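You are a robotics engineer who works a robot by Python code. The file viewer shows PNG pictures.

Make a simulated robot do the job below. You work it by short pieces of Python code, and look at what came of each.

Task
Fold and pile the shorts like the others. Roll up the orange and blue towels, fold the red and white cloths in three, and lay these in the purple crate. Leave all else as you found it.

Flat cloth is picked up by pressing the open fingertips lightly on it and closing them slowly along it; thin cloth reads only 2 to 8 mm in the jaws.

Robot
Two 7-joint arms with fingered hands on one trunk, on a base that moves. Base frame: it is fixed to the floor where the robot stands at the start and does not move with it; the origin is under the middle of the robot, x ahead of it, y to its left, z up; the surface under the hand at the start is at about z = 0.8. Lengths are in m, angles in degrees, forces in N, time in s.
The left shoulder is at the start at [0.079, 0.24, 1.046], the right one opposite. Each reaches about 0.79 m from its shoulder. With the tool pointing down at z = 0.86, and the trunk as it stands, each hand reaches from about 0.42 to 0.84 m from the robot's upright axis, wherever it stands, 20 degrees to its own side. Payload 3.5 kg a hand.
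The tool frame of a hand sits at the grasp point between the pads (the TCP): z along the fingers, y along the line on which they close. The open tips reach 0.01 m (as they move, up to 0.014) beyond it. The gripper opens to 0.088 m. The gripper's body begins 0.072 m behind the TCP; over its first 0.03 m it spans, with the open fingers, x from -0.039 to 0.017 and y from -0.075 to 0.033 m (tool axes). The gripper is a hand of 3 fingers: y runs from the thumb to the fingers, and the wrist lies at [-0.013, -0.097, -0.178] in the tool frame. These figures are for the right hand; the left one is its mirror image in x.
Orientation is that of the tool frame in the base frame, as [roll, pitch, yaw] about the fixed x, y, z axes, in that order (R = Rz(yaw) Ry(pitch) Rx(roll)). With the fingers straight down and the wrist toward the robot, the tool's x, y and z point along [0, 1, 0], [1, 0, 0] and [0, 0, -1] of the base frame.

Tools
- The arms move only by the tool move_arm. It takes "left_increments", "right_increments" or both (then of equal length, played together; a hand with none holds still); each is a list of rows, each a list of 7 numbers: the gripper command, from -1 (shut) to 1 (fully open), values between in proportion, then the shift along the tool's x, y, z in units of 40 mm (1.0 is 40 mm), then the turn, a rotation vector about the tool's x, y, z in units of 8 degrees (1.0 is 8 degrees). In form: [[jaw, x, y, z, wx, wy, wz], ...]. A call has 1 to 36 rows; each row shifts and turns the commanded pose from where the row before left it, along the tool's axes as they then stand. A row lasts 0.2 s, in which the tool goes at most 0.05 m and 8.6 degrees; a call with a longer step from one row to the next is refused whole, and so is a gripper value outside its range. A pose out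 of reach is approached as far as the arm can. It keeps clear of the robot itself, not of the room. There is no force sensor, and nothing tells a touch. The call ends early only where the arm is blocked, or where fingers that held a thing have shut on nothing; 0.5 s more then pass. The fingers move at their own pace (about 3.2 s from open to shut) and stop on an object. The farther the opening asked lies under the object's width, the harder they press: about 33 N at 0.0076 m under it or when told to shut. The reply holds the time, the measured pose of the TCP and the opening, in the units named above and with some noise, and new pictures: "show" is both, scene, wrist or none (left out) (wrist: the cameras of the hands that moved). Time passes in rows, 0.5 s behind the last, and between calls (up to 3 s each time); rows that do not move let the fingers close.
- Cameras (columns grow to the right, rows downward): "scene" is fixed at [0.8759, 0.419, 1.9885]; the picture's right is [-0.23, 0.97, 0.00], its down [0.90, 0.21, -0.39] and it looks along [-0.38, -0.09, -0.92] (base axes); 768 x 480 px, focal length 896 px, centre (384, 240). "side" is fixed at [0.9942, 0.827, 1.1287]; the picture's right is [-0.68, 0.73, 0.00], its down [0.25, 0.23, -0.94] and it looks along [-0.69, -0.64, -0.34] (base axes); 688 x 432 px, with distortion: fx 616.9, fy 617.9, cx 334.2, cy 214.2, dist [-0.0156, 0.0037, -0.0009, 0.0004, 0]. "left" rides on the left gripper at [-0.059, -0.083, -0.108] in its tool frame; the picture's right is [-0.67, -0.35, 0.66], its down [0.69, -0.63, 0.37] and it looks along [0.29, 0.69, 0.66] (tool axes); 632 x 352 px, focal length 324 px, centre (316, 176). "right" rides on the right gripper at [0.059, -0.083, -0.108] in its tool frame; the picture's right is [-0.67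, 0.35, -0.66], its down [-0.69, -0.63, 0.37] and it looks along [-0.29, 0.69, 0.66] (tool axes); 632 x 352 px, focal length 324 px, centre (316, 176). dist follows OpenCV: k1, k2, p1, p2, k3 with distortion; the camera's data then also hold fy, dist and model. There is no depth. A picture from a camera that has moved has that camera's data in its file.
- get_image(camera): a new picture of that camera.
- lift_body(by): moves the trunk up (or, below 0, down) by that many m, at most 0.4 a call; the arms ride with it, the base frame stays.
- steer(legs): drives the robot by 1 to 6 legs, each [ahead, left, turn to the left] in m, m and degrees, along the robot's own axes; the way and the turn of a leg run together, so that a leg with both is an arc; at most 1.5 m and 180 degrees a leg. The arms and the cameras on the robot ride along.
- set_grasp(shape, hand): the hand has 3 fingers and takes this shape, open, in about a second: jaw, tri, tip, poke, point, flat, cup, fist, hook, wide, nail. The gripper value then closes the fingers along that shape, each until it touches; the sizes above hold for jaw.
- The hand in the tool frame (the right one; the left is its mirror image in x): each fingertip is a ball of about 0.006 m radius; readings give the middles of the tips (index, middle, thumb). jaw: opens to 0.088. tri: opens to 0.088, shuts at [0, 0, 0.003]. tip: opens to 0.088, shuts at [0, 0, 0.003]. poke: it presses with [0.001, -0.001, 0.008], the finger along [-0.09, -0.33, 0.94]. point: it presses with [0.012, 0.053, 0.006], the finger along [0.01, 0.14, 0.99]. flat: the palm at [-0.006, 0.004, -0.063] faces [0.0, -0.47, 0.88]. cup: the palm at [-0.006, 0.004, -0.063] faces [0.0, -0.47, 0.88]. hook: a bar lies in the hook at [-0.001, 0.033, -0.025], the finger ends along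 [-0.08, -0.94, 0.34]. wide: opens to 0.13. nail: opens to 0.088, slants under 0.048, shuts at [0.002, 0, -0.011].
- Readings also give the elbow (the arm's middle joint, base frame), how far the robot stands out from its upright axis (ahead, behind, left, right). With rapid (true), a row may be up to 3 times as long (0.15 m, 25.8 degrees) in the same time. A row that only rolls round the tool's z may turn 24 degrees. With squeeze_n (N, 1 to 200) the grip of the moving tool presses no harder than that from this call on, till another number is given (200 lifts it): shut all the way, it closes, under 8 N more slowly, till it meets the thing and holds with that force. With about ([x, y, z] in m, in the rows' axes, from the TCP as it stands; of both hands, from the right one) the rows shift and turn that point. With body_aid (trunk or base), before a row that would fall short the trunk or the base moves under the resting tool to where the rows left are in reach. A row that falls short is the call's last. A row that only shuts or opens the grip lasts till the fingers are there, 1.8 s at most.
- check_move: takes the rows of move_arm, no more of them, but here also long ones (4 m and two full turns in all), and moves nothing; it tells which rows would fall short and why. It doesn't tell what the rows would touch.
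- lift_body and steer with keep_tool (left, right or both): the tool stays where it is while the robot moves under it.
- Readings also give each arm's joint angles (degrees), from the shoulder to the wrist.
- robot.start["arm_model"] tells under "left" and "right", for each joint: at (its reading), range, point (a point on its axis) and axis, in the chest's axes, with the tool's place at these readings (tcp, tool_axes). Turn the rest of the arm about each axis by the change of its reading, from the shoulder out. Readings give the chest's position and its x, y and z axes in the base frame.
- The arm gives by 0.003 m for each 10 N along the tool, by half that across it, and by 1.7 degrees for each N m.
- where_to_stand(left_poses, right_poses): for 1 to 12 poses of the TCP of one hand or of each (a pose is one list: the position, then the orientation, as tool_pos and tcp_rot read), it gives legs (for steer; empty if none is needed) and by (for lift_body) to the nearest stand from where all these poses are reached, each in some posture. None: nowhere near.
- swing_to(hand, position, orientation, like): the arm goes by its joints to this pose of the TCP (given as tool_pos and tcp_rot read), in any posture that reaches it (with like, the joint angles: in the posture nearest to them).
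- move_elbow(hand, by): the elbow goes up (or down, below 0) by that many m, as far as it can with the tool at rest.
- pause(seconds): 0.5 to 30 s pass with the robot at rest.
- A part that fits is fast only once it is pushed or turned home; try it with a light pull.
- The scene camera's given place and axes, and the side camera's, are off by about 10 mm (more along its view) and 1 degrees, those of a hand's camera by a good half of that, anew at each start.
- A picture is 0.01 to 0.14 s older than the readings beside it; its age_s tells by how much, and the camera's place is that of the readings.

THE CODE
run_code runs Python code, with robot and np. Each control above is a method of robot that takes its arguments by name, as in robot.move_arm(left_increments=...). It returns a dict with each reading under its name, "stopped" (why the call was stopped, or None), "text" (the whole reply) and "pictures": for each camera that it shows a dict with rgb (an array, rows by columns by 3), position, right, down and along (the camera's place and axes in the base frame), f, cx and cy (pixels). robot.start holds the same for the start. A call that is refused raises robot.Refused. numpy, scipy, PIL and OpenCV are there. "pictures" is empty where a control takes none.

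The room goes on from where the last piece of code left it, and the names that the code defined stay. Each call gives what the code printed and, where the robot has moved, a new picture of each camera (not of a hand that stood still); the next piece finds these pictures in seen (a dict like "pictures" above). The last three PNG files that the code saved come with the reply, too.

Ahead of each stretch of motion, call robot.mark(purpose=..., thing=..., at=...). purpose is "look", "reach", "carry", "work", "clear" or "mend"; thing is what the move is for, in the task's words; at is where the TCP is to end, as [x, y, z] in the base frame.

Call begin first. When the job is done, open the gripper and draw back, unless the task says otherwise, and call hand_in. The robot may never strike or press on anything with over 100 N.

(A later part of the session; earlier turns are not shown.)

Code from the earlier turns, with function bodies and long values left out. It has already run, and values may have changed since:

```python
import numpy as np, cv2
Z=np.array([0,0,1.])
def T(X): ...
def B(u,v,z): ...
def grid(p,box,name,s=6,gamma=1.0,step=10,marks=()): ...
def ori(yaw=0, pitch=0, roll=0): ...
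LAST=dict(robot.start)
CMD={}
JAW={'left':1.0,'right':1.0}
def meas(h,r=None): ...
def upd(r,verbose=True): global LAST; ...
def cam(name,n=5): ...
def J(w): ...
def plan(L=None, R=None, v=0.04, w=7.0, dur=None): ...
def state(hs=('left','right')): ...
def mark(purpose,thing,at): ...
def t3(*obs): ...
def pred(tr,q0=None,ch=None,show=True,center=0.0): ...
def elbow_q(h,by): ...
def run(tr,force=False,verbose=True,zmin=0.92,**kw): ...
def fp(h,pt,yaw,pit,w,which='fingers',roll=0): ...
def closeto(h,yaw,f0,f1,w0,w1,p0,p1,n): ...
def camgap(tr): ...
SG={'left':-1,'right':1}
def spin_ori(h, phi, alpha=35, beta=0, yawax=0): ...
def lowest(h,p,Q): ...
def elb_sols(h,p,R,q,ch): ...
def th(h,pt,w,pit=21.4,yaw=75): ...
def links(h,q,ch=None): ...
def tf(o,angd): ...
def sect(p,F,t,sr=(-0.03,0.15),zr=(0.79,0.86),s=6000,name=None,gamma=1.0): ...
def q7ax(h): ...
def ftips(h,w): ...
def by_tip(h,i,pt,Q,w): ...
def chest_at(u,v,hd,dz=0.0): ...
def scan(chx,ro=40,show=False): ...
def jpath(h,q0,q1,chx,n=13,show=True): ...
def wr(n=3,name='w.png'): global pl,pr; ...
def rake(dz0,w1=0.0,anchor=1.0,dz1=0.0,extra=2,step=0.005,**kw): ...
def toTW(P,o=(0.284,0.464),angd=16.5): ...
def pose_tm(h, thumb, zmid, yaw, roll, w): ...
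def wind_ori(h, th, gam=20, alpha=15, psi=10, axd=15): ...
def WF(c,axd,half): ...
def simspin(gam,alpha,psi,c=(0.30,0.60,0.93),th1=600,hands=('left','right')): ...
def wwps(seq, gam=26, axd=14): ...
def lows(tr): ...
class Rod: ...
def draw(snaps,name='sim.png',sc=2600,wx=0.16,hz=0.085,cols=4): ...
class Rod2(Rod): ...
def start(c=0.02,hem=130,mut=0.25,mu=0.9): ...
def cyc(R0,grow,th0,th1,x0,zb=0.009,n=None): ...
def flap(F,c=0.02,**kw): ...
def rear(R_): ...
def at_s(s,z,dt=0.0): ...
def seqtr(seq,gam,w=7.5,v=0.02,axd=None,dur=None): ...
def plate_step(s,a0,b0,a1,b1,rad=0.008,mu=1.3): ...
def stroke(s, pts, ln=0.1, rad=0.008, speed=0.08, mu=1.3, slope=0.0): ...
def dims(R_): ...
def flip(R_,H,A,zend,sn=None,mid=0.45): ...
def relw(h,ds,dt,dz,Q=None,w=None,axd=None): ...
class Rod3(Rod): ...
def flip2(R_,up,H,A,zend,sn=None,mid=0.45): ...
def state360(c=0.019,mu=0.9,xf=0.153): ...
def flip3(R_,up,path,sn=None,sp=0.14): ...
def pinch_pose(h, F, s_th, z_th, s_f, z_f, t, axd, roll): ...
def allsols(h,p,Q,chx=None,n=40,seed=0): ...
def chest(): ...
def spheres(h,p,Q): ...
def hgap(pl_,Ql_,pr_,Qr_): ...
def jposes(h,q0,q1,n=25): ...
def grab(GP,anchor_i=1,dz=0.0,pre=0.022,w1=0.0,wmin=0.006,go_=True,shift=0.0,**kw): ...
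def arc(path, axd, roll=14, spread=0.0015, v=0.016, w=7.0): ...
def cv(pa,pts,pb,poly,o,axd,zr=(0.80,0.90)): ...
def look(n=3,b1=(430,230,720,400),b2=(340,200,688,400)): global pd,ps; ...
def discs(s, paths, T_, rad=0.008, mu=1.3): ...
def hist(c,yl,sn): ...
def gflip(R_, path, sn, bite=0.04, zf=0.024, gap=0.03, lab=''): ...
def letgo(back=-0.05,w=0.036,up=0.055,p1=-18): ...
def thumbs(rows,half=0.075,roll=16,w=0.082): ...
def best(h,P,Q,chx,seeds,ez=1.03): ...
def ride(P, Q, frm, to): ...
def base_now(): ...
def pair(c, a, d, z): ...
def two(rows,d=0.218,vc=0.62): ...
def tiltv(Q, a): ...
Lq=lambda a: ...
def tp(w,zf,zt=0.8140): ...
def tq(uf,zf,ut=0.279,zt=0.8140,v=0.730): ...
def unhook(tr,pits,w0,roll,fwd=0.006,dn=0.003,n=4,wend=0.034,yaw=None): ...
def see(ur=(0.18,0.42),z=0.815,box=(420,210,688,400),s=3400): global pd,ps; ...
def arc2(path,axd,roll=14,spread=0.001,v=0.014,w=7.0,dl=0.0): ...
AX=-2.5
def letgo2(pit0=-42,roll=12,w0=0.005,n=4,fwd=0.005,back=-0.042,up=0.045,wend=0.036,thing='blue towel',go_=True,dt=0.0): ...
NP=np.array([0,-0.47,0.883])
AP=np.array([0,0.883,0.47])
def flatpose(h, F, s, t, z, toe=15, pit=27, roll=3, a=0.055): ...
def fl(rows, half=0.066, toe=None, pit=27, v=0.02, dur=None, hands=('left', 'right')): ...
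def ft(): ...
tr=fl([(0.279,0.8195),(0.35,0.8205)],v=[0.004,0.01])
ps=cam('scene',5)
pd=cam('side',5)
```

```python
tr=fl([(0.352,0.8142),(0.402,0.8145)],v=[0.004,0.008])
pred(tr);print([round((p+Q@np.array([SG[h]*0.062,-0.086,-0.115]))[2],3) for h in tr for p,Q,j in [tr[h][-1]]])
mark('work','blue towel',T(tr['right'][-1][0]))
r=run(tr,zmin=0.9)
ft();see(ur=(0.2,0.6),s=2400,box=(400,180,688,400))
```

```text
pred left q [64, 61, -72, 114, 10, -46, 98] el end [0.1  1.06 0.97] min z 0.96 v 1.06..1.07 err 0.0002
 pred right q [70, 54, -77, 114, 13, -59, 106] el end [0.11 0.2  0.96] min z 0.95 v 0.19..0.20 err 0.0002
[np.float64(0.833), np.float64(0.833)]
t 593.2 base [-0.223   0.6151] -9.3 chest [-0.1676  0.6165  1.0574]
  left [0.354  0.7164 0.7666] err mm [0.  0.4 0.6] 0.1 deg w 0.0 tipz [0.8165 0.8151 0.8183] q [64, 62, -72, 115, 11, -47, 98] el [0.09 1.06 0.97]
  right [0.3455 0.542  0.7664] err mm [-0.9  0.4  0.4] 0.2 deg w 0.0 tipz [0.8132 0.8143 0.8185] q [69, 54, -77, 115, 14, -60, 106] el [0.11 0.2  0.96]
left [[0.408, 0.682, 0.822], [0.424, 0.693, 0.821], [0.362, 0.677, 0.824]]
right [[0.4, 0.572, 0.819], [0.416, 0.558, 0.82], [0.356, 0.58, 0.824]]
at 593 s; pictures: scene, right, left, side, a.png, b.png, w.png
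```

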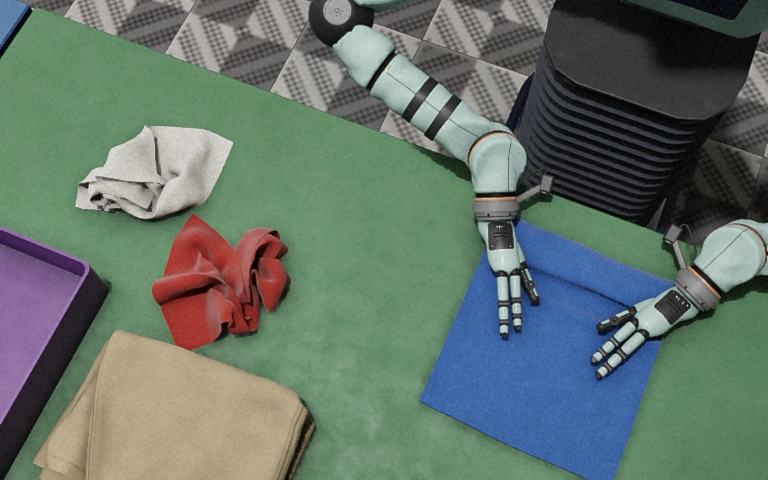

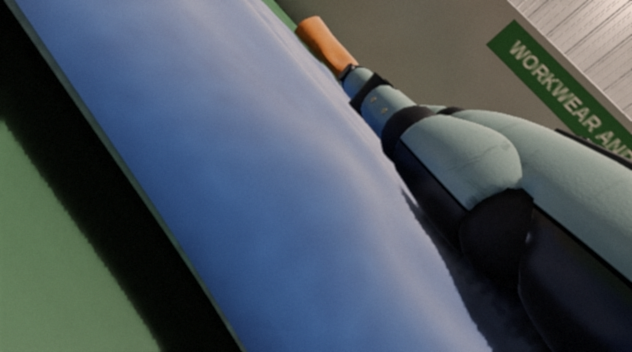

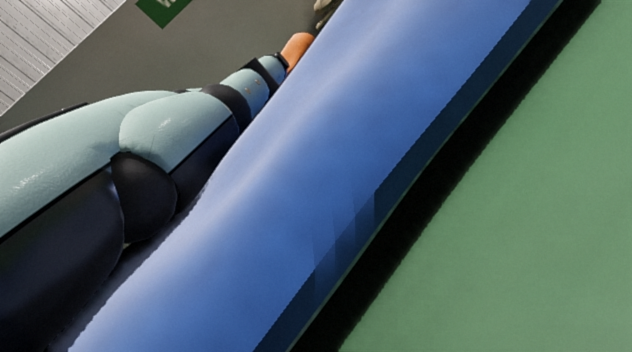

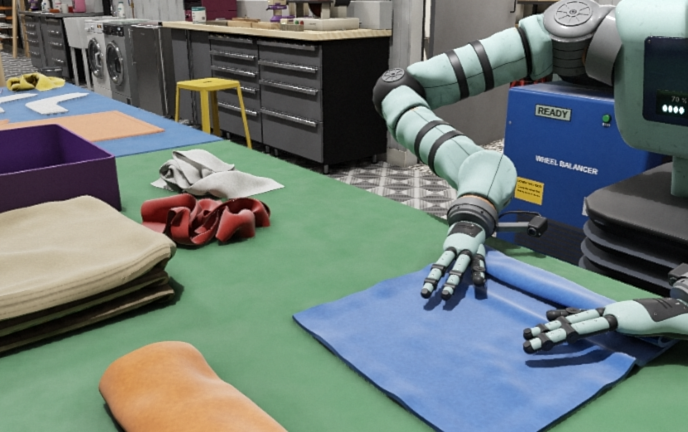

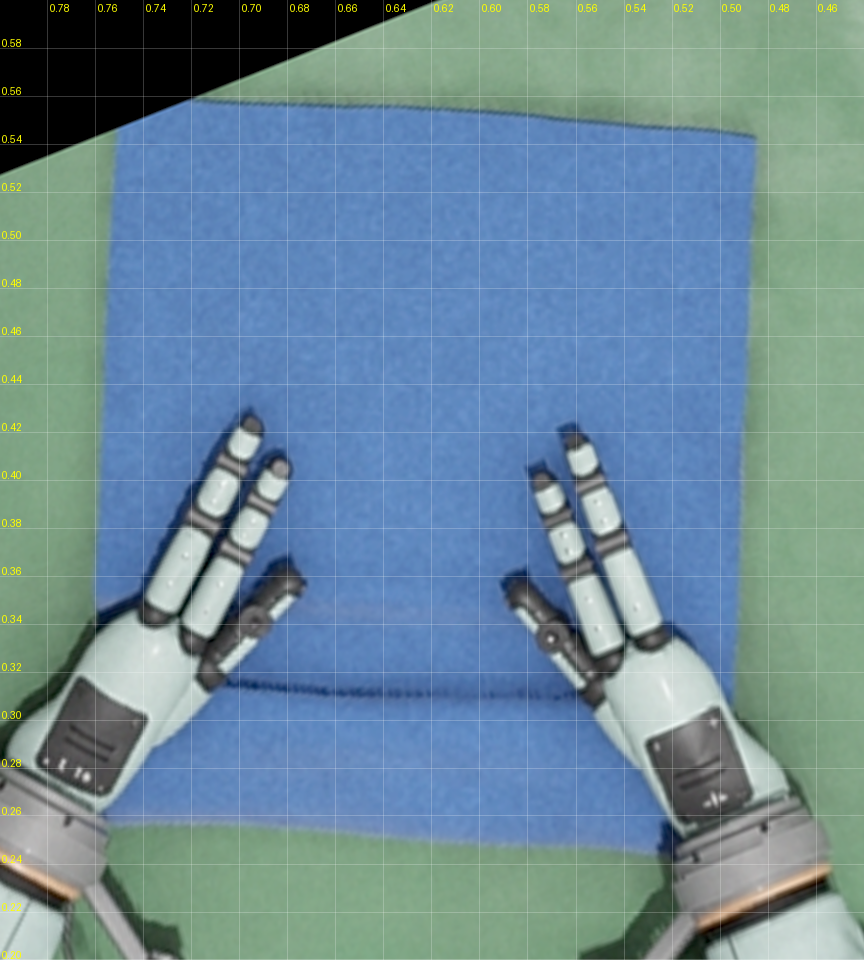

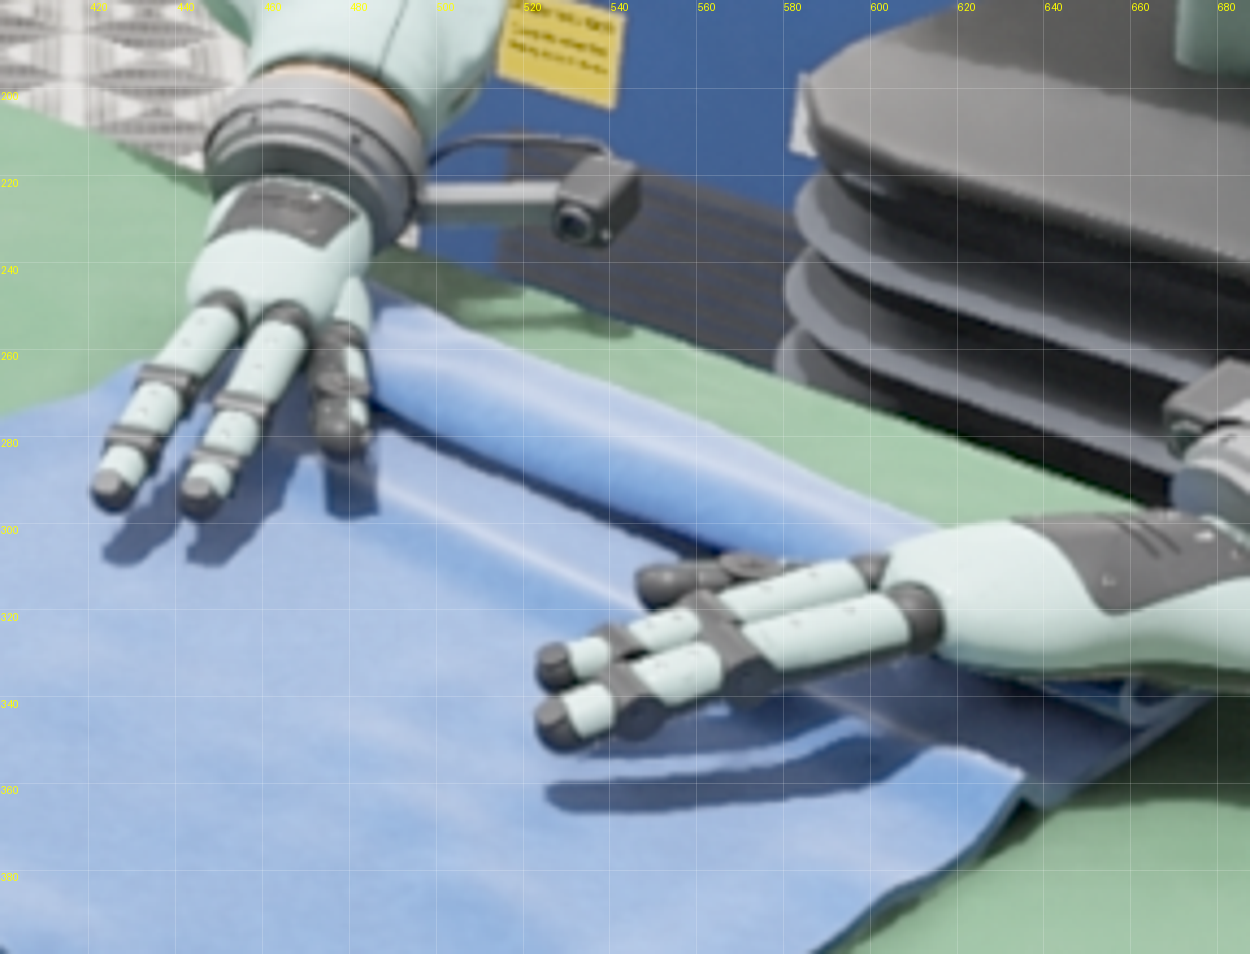

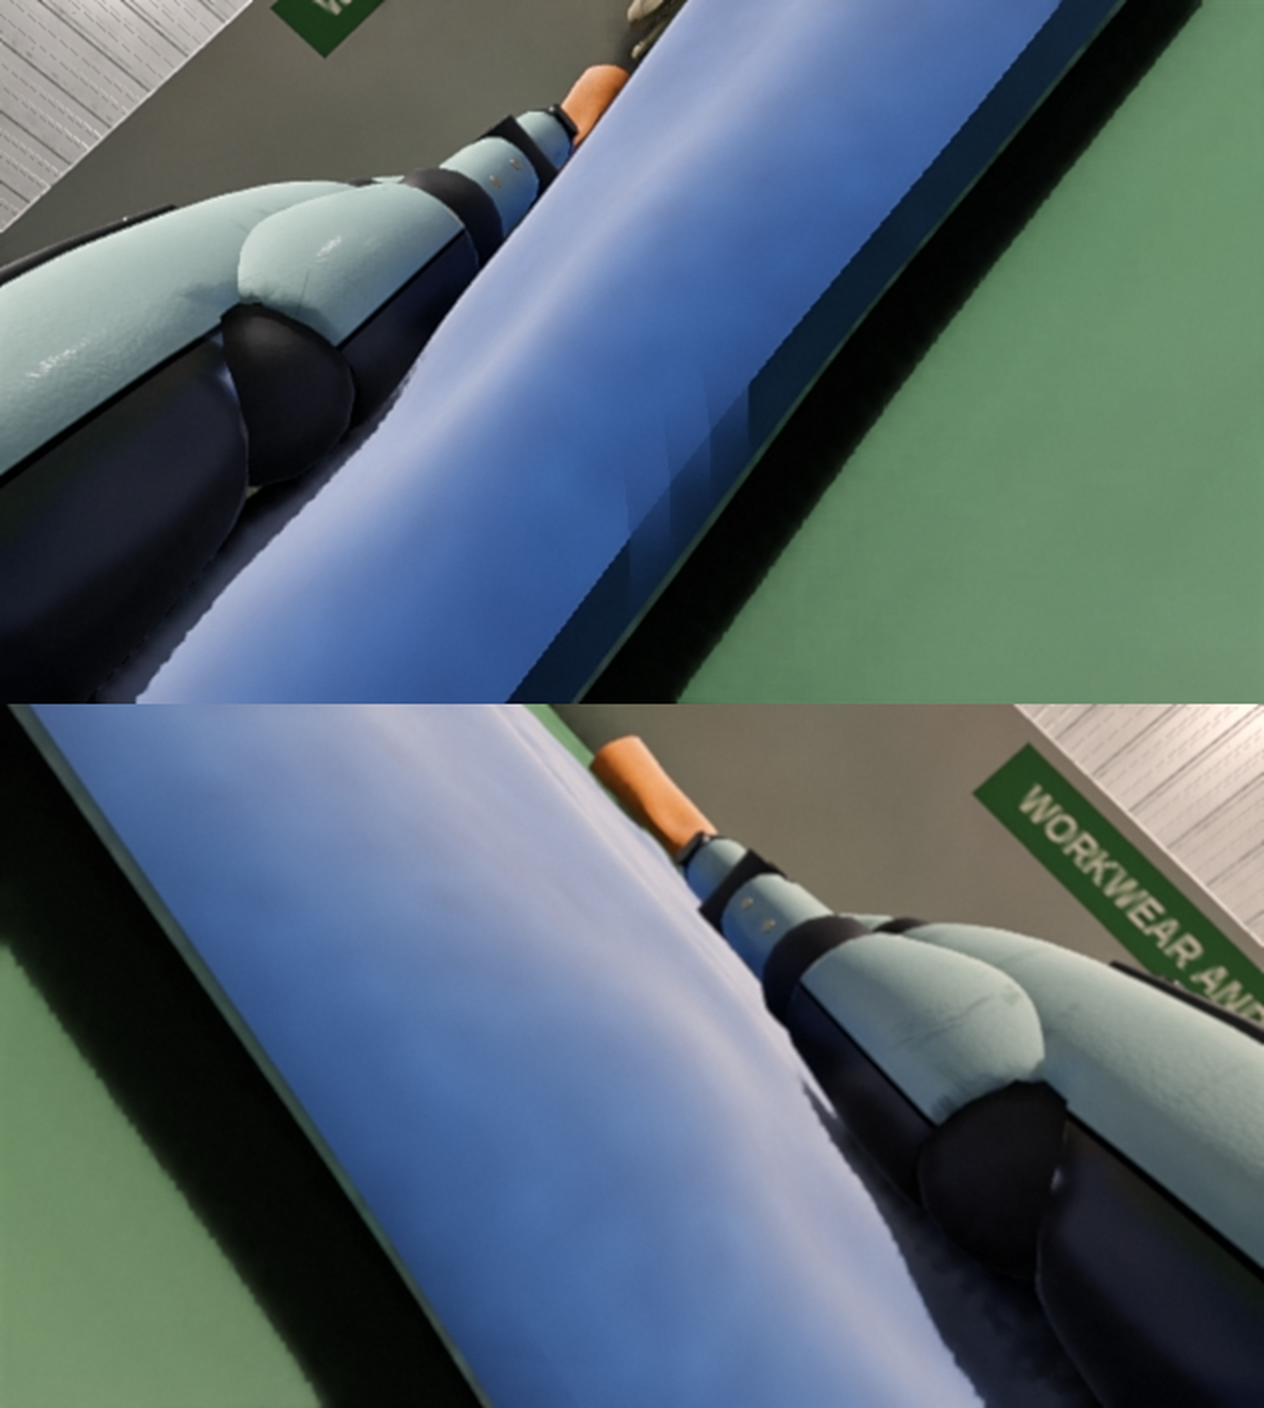

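```python
W={}
for h,k in (('left','L'),('right','R')):
    p=T(CMD[h][0]);W[k]=[((p[0],p[1],p[2]+0.03),None,1.0),((0.30,0.632-SG[h]*0.088,0.855),ori(AX+SG[h]*8,14,SG[h]*9),1.0),((0.272,0.632-SG[h]*0.088,0.868),ori(AX,8,SG[h]*12),1.0)]
tr=plan(**W,v=[0.015,0.03,0.02]);pred(tr);print(camgap(tr).min())
mark('mend','blue towel',W['R'][-1][0])
r=run(tr,zmin=0.9)
if r is not None:
    for h in ('left','right'): r=robot.set_grasp(shape='jaw',hand=h);upd(r,False)
    JAW['left']=JAW['right']=1.0;state()
see(ur=(0.2,0.44))
```

```text
pred left q [81, 68, -69, 137, 64, -88, 123] el end [0.11 1.06 1.05] min z 0.97 v 1.06..1.06 err 0.0001
 pred right q [84, 55, -68, 132, 68, -103, 133] el end [0.14 0.21 1.02] min z 0.96 v 0.19..0.21 err 0.0001
0.10264935285227736
t 595.1 base [-0.223   0.6151] -9.3 chest [-0.1682  0.6166  1.0585]
  left [0.2721 0.721  0.8682] err mm [0.1 1.  0.2] 0.2 deg w 0.0 tipz [0.8956 0.8887 0.9134] q [82, 68, -69, 137, 64, -89, 124] el [0.11 1.06 1.05]
  right [0.2714 0.5446 0.8687] err mm [-0.6  0.6  0.7] 0.1 deg w 0.0 tipz [0.8939 0.889  0.9144] q [85, 56, -70, 133, 68, -102, 134] el [0.14 0.21 1.03]
t 596.9 base [-0.223   0.6151] -9.3 chest [-0.1681  0.6166  1.0585]
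  left [0.2724 0.7209 0.868 ] err mm [0.4 0.9 0. ] 0.1 deg w 0.0877 tipz [0.868  0.8641 0.8543] q [82, 68, -69, 137, 64, -89, 123] el [0.11 1.06 1.05]
  right [0.2717 0.5445 0.8684] err mm [-0.3  0.5  0.4] 0.1 deg w 0.0835 tipz [0.8684 0.8648 0.855 ] q [85, 56, -70, 133, 68, -102, 134] el [0.14 0.21 1.03]
at 597 s; pictures: scene, right, left, side, a.png, b.png, w.png
```

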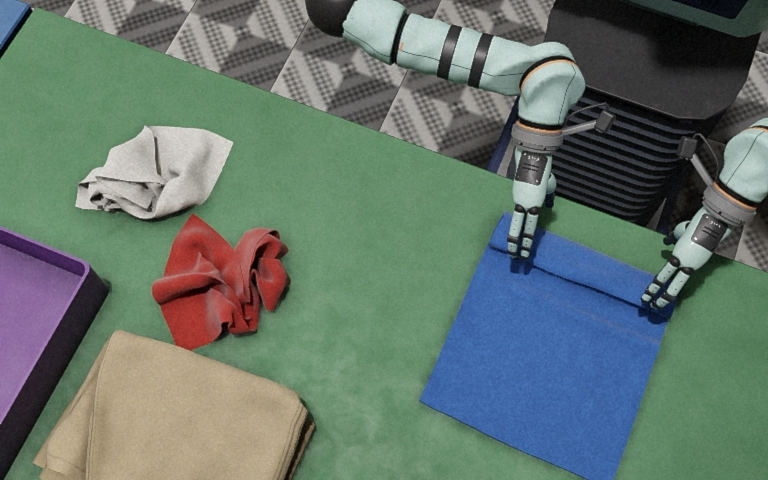

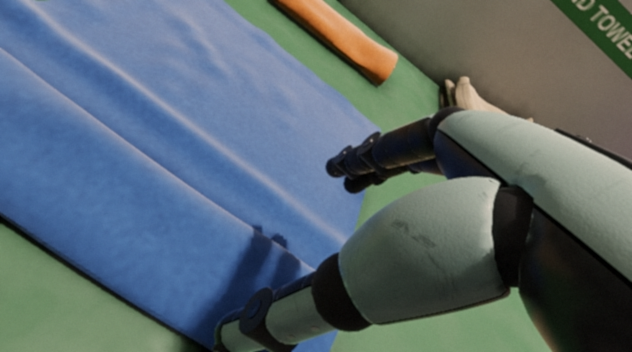

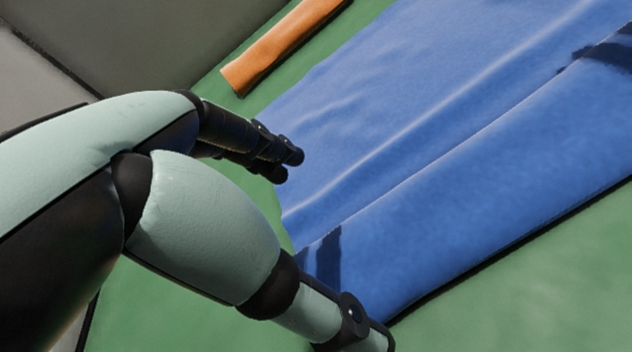

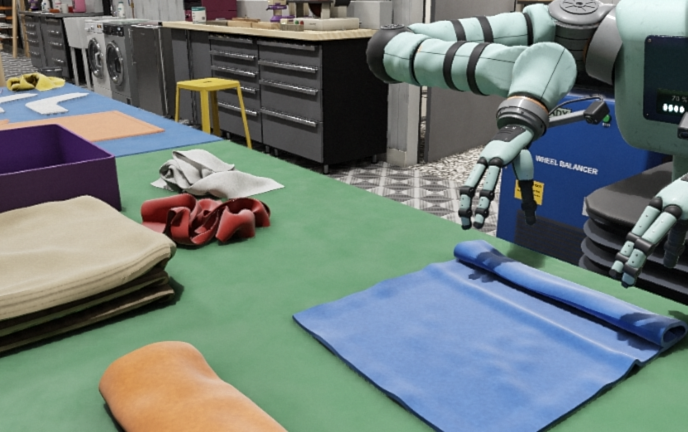

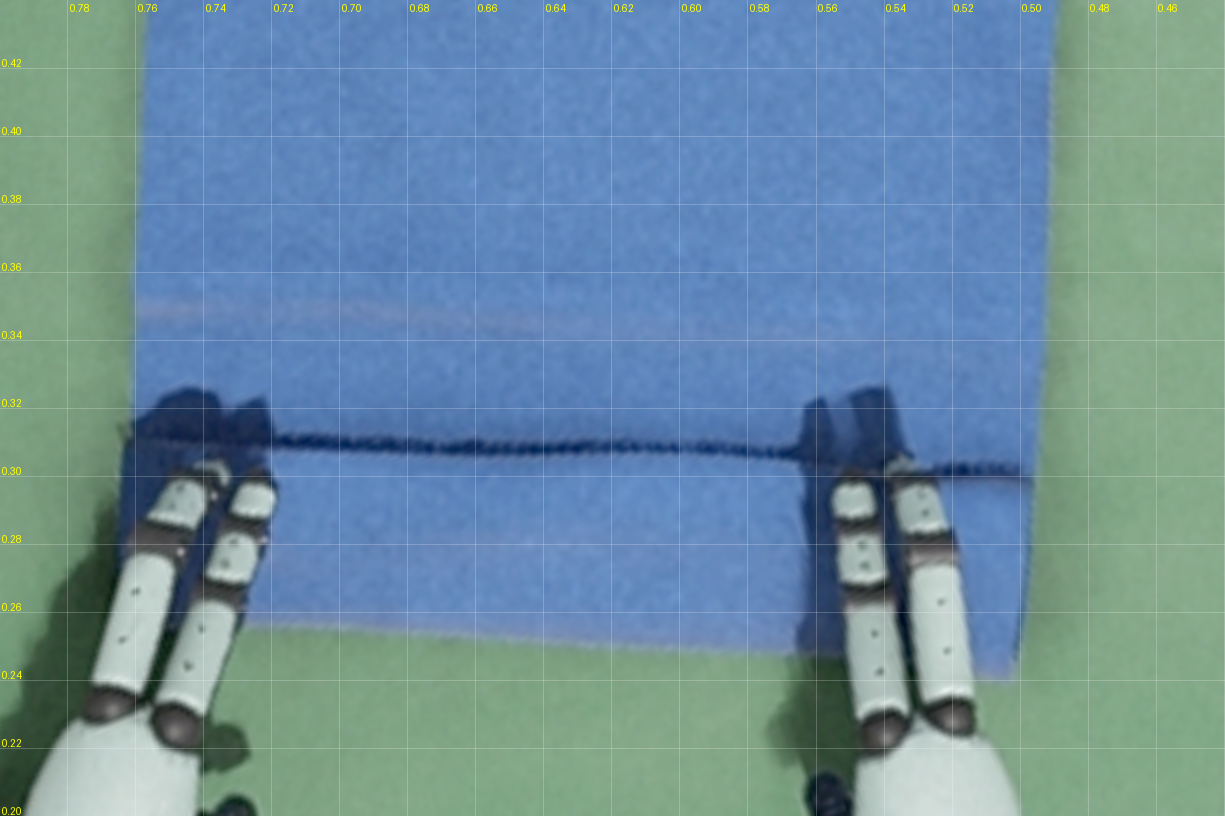

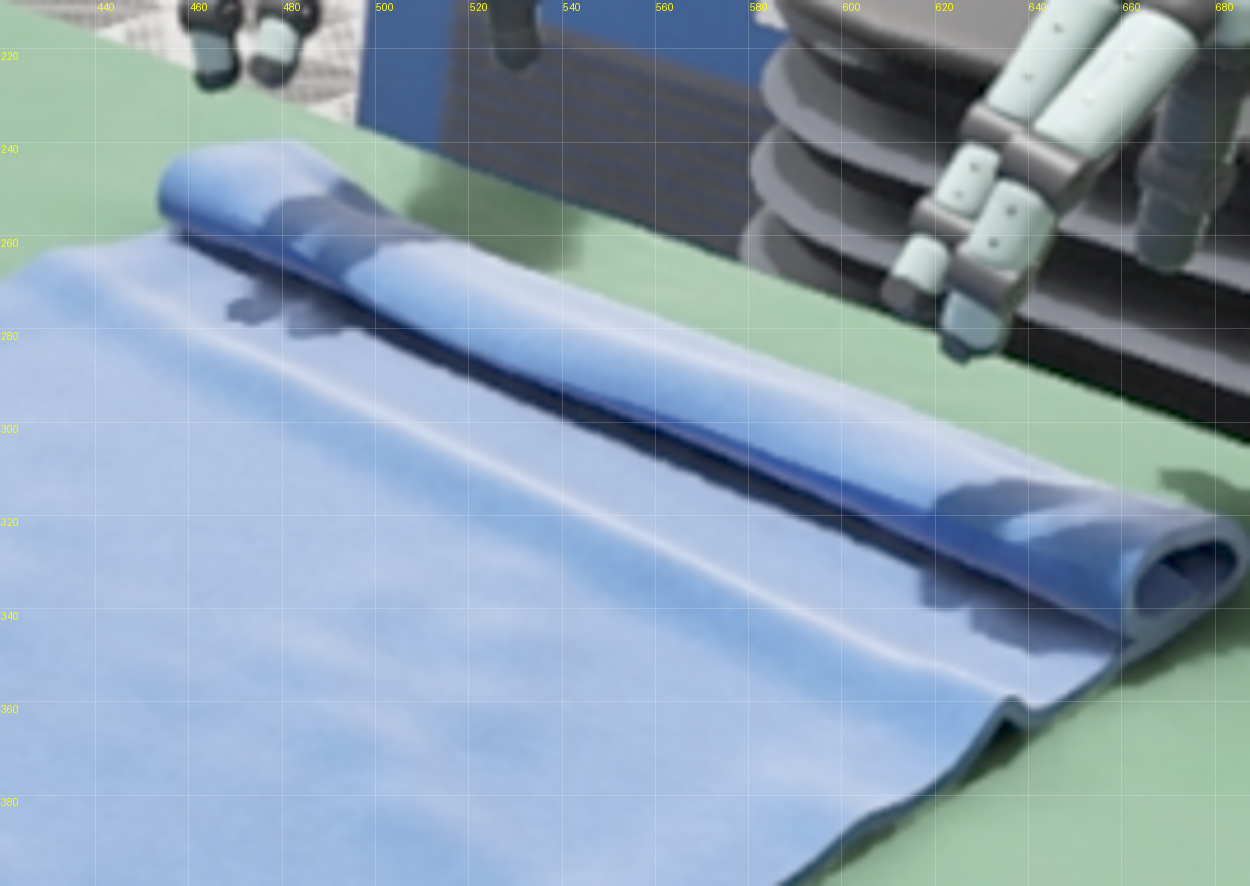

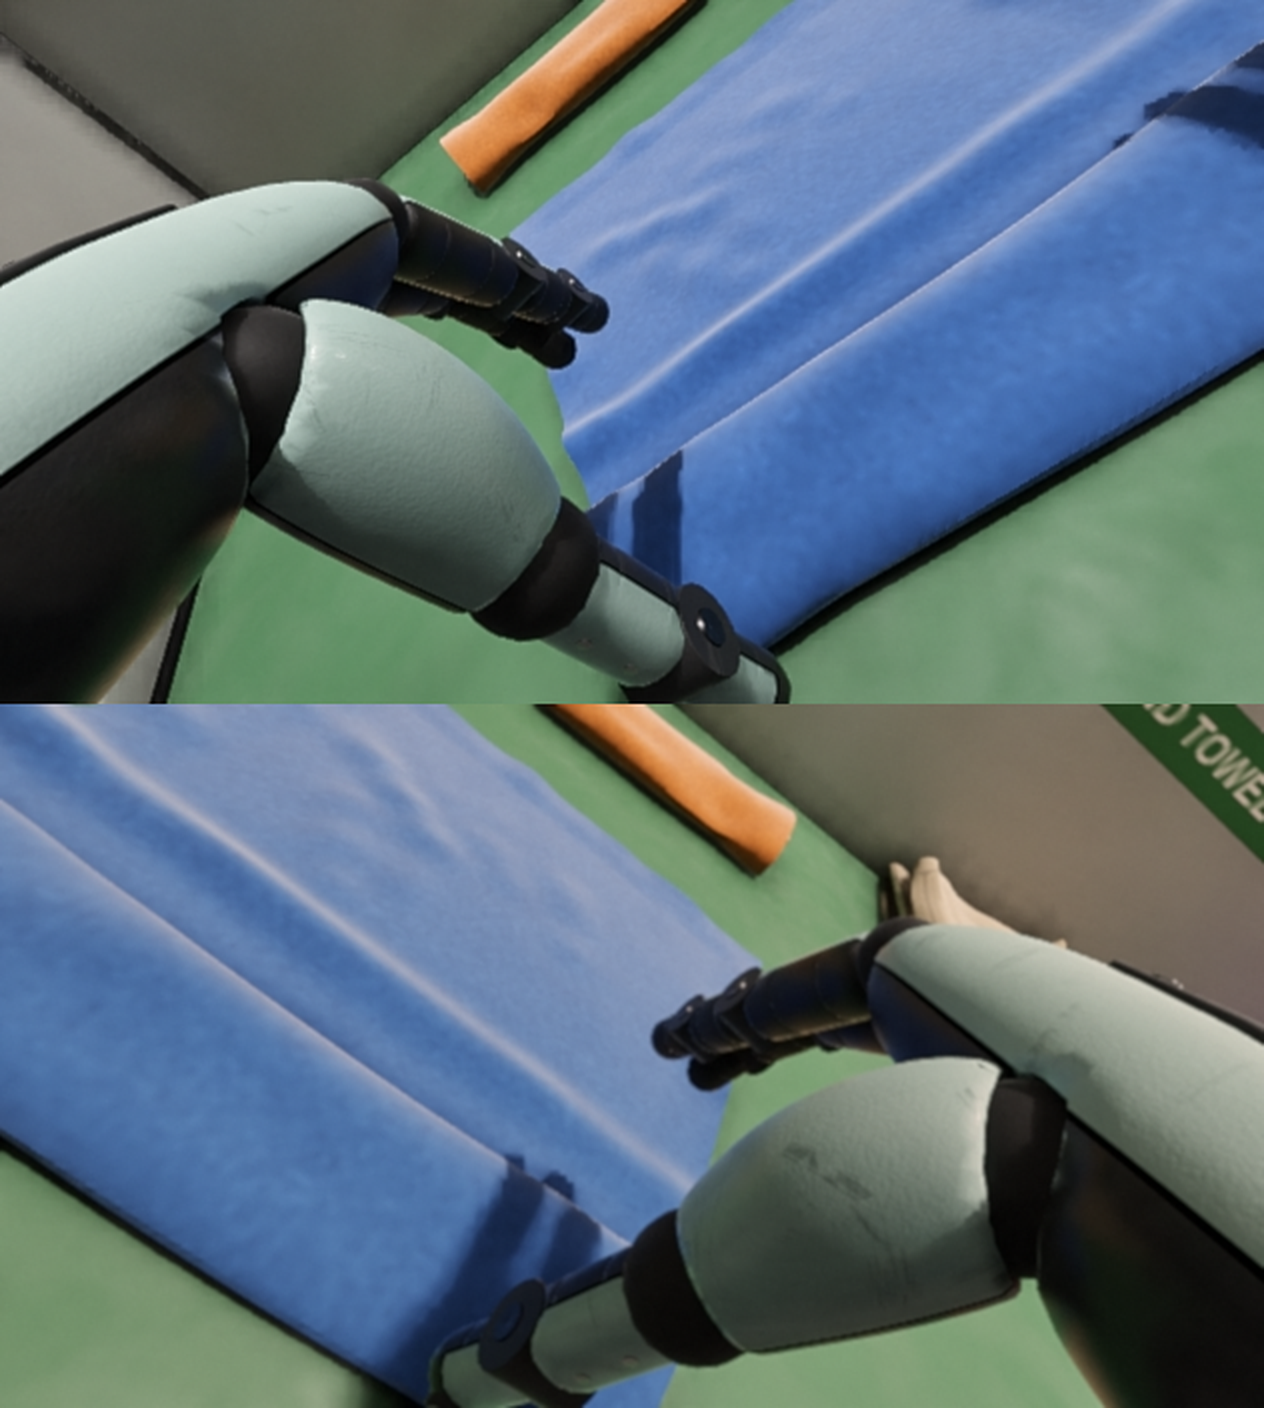

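```python
AX=-3.0
def gp(rear,s_f,z_f,half=0.085,roll=12,z_th=0.8122,hands=('left','right'),vc=0.632):
    F_=tf((rear,vc),AX);return {h:pinch_pose(h,F_,-0.011,z_th,s_f,z_f,-SG[h]*half,AX,roll) for h in hands}
def grab2(GP,pre=0.024,dz=-0.001,wmin=0.012,dur=None,via=None,v=(0.025,0.012)):
    W={h[0].upper():(via[h] if via else [])+[(T(GP[h][0])+np.array([0,0,pre]),GP[h][1],J(GP[h][2])),(T(GP[h][0]),None,None)] for h in GP}
    m=len(next(iter(W.values())));tr=plan(**W,v=[v[0]]*(m-1)+[v[1]],dur=dur)
    n=int(np.ceil(max(g[2] for g in GP.values())/0.005))
    for h,(p,Q,w) in GP.items():
        a=p+Q@ftips(h,w)[1];x=list(tr[h])+[tr[h][-1]]
        for k in range(1,n+1):
            ww=w*(1-k/n);x.append((a-Q@ftips(h,max(ww,wmin))[1]+Z*dz*k/n,Q,J(ww)))
        tr[h]=x+[x[-1]]*3
    return tr
tr=grab2(gp(0.252,0.031,0.819),dur=[9,3]);pred(tr);print(lows(tr),camgap(tr).min())
mark('work','blue towel',T(tr['right'][-1][0]))
r=run(tr,squeeze_n=14)
if r is not None and min(LAST['left_width'],LAST['right_width'])>0.004:
    tr=arc2([(0.002,0.835,6),(0.018,0.848,-8),(0.042,0.851,-24),(0.066,0.846,-36),(0.085,0.836,-42),(0.096,0.829,-43)],AX,roll=12,v=0.011,w=6)
    pred(tr);print(lows(tr));r=run(tr)
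see(ur=(0.2,0.44))
```

```text
pred left q [73, 64, -73, 135, 45, -87, 125] el end [0.11 1.05 1.01] min z 1.01 v 1.05..1.06 err 0.0003
 pred right q [78, 52, -76, 132, 52, -103, 138] el end [0.13 0.22 0.99] min z 0.99 v 0.21..0.22 err 0.0003
{'left': np.float64(0.8085), 'right': np.float64(0.8085)} 0.09736103316036382
t 602.4 base [-0.223   0.6151] -9.3 chest [-0.1678  0.6166  1.0573]
  left [0.2749 0.7171 0.8205] err mm [0.1 0.7 0.5] 0.1 deg w 0.0061 tipz [0.8143 0.8121 0.813 ] q [74, 64, -73, 136, 46, -88, 126] el [0.11 1.06 1.01]
  right [0.2649 0.5463 0.8207] err mm [-0.9  0.5  0.7] 0.3 deg w 0.0054 tipz [0.8145 0.8139 0.8154] q [78, 53, -76, 134, 52, -103, 138] el [0.13 0.22 0.99]
 pred left q [95, 42, -75, 63, 132, -99, 76] el end [0.19 0.93 1.05] min z 1.02 v 0.93..1.05 err 0.0000
 pred right q [93, 37, -69, 63, 127, -102, 86] el end [0.18 0.31 1.03] min z 1.00 v 0.21..0.31 err 0.0000
{'left': np.float64(0.8115), 'right': np.float64(0.8115)}
STOPPED stopped in row 5 (right hand): the held thing left the tool; the commanded pose is now the measured one
t 603.8 base [-0.223   0.6151] -9.2 chest [-0.1663  0.6164  1.0566]
  left [0.2979 0.716  0.8491] err mm [0. 0. 0.] 0.0 deg w 0.0026 tipz [0.8388 0.8378 0.8418] q [89, 64, -72, 119, 89, -81, 106] el [0.13 1.04 1.07]
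  right [0.2884 0.5447 0.8499] err mm [0. 0. 0.] 0.0 deg w 0.0 tipz [0.8403 0.8391 0.8416] q [88, 55, -68, 117, 89, -92, 119] el [0.14 0.22 1.04]
at 604 s; pictures: scene, right, left, side, a.png, b.png, w.png
```

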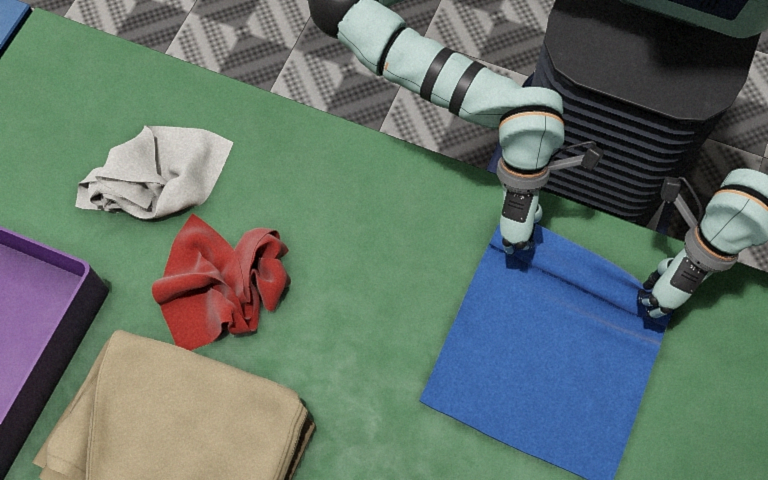

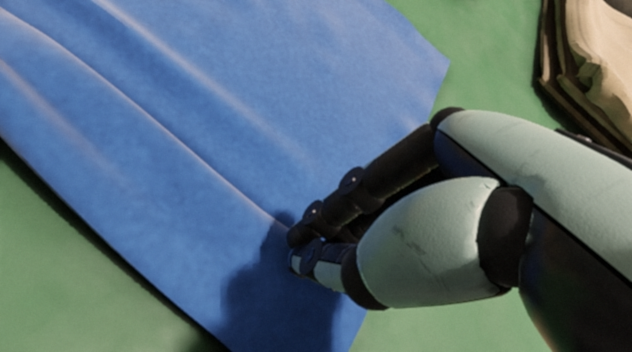

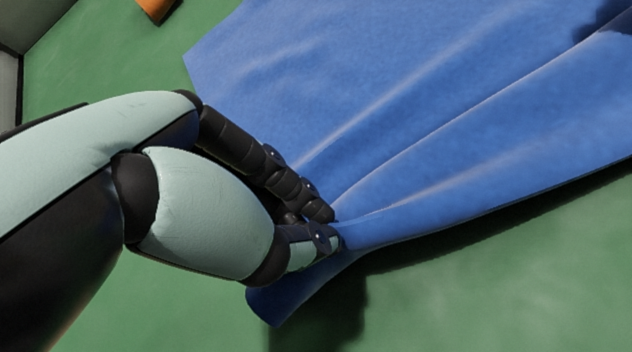

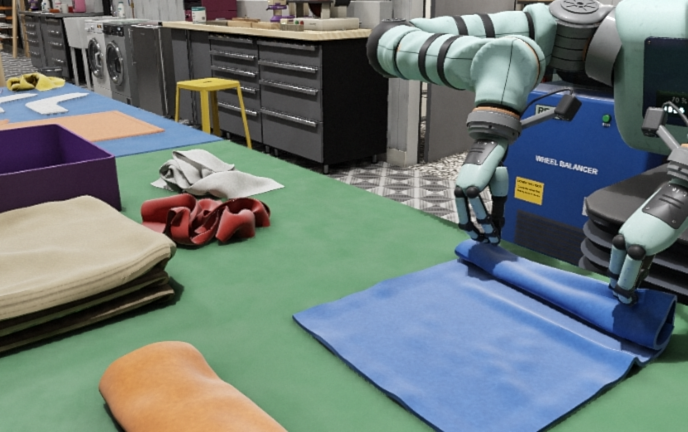

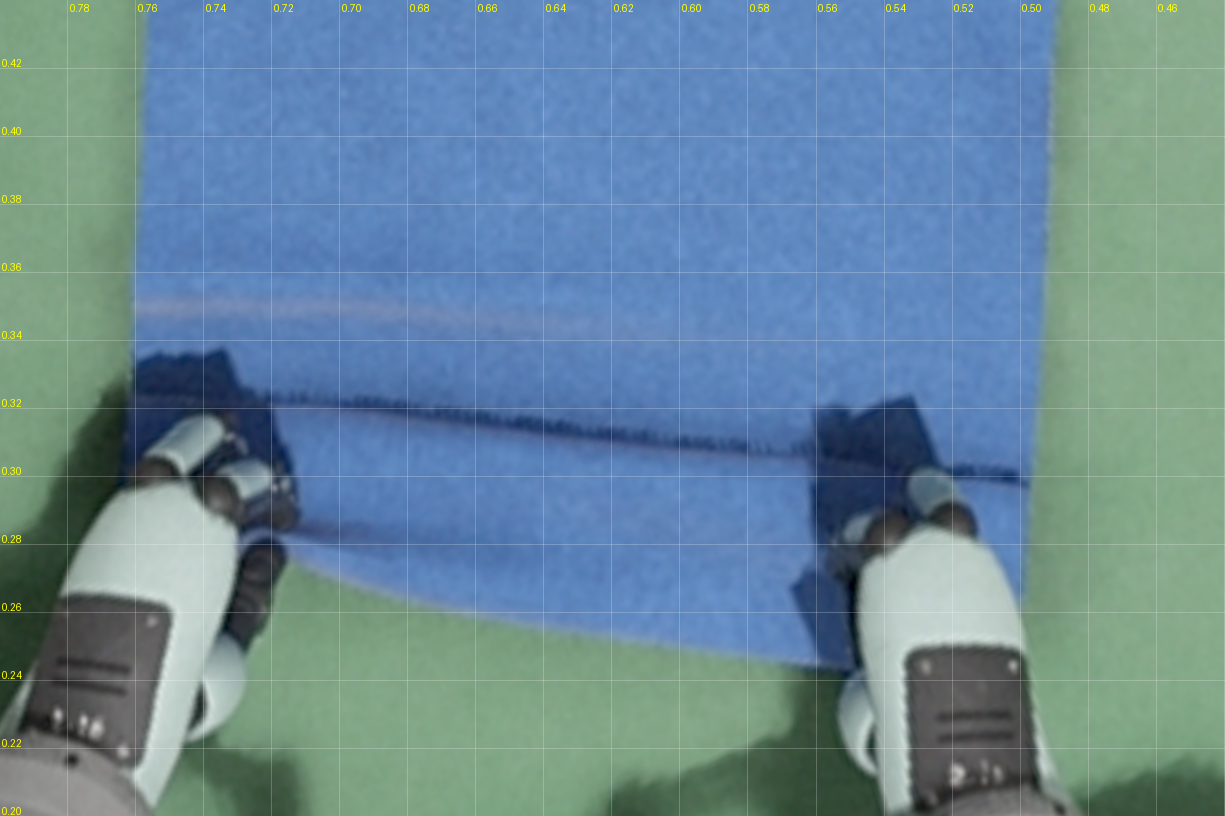

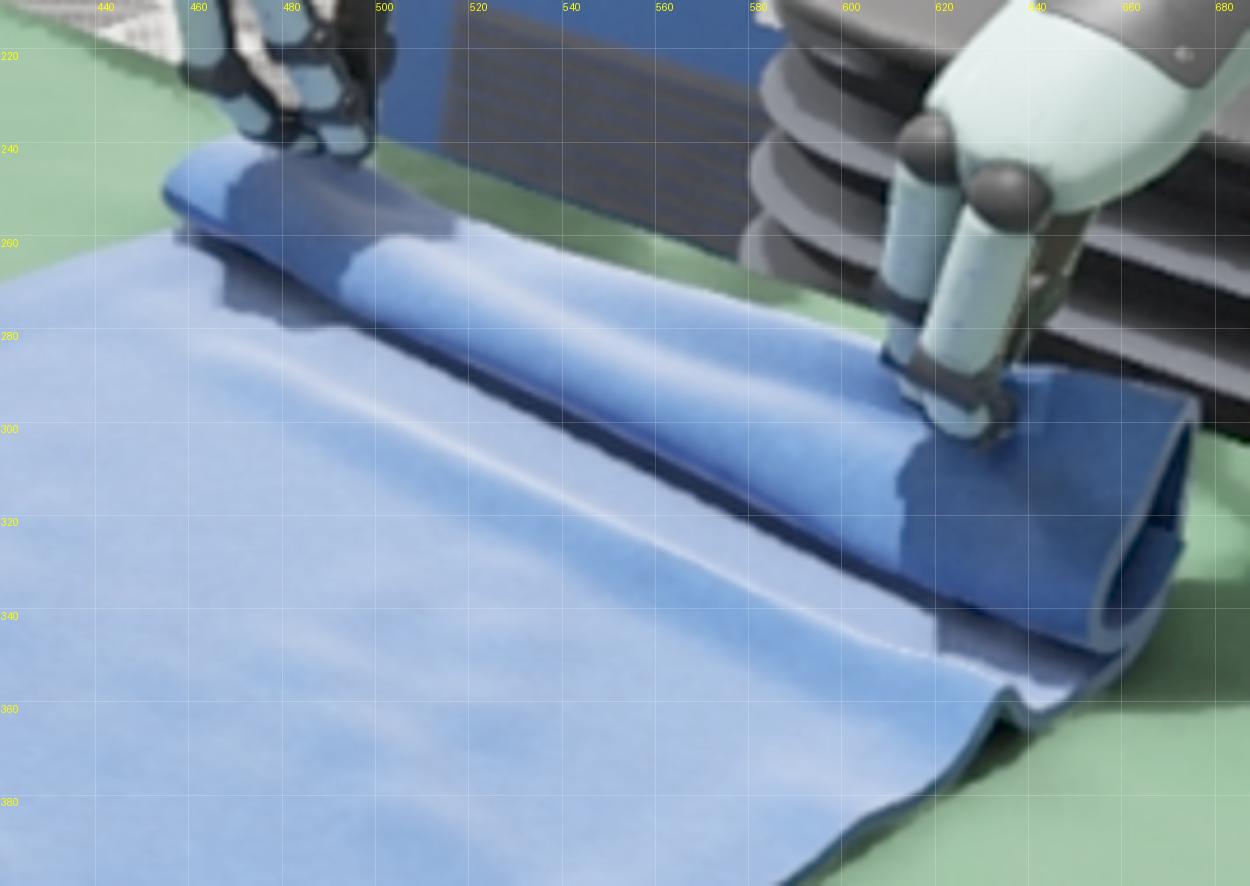

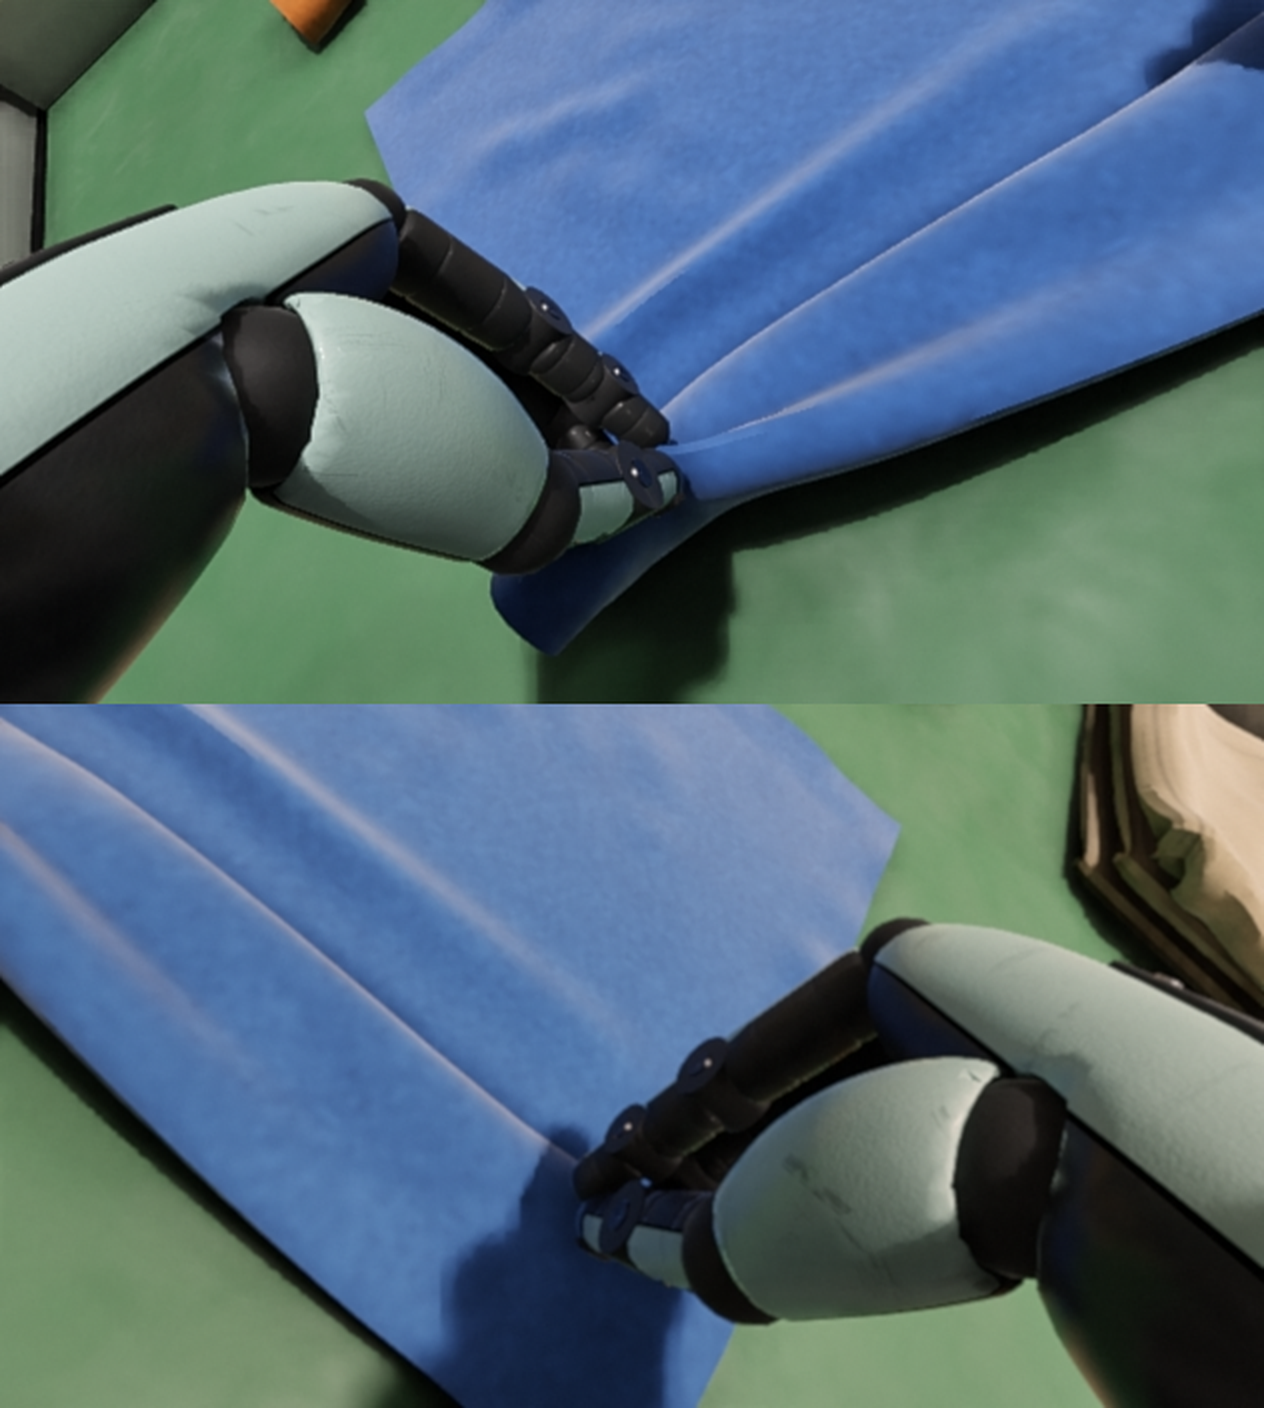

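```python
tr=grab2(gp(0.2455,0.043,0.8175,z_th=0.8088,hands=('right',)),dur=[7,3],pre=0.03,dz=0.0,wmin=0.014);pred(tr);print(lows(tr),camgap(tr).min())
mark('mend','blue towel',T(tr['right'][-1][0]))
r=run(tr,squeeze_n=16)
see(ur=(0.2,0.44))
```

```text
pred right q [80, 53, -77, 132, 53, -101, 138] el end [0.14 0.22 1.  ] min z 0.99 v 0.22..0.22 err 0.0002
{'right': np.float64(0.8061)} 0.09818933102623131
t 609.2 base [-0.223   0.6151] -9.3 chest [-0.1674  0.6166  1.0567]
  right [0.2697 0.5449 0.8198] err mm [-0.7 -0.2  0.3] 0.2 deg w 0.0106 tipz [0.8149 0.8123 0.8132] q [79, 53, -76, 133, 53, -102, 138] el [0.13 0.22 1.  ]
at 610 s; pictures: scene, right, side, a.png, b.png, w.png
```

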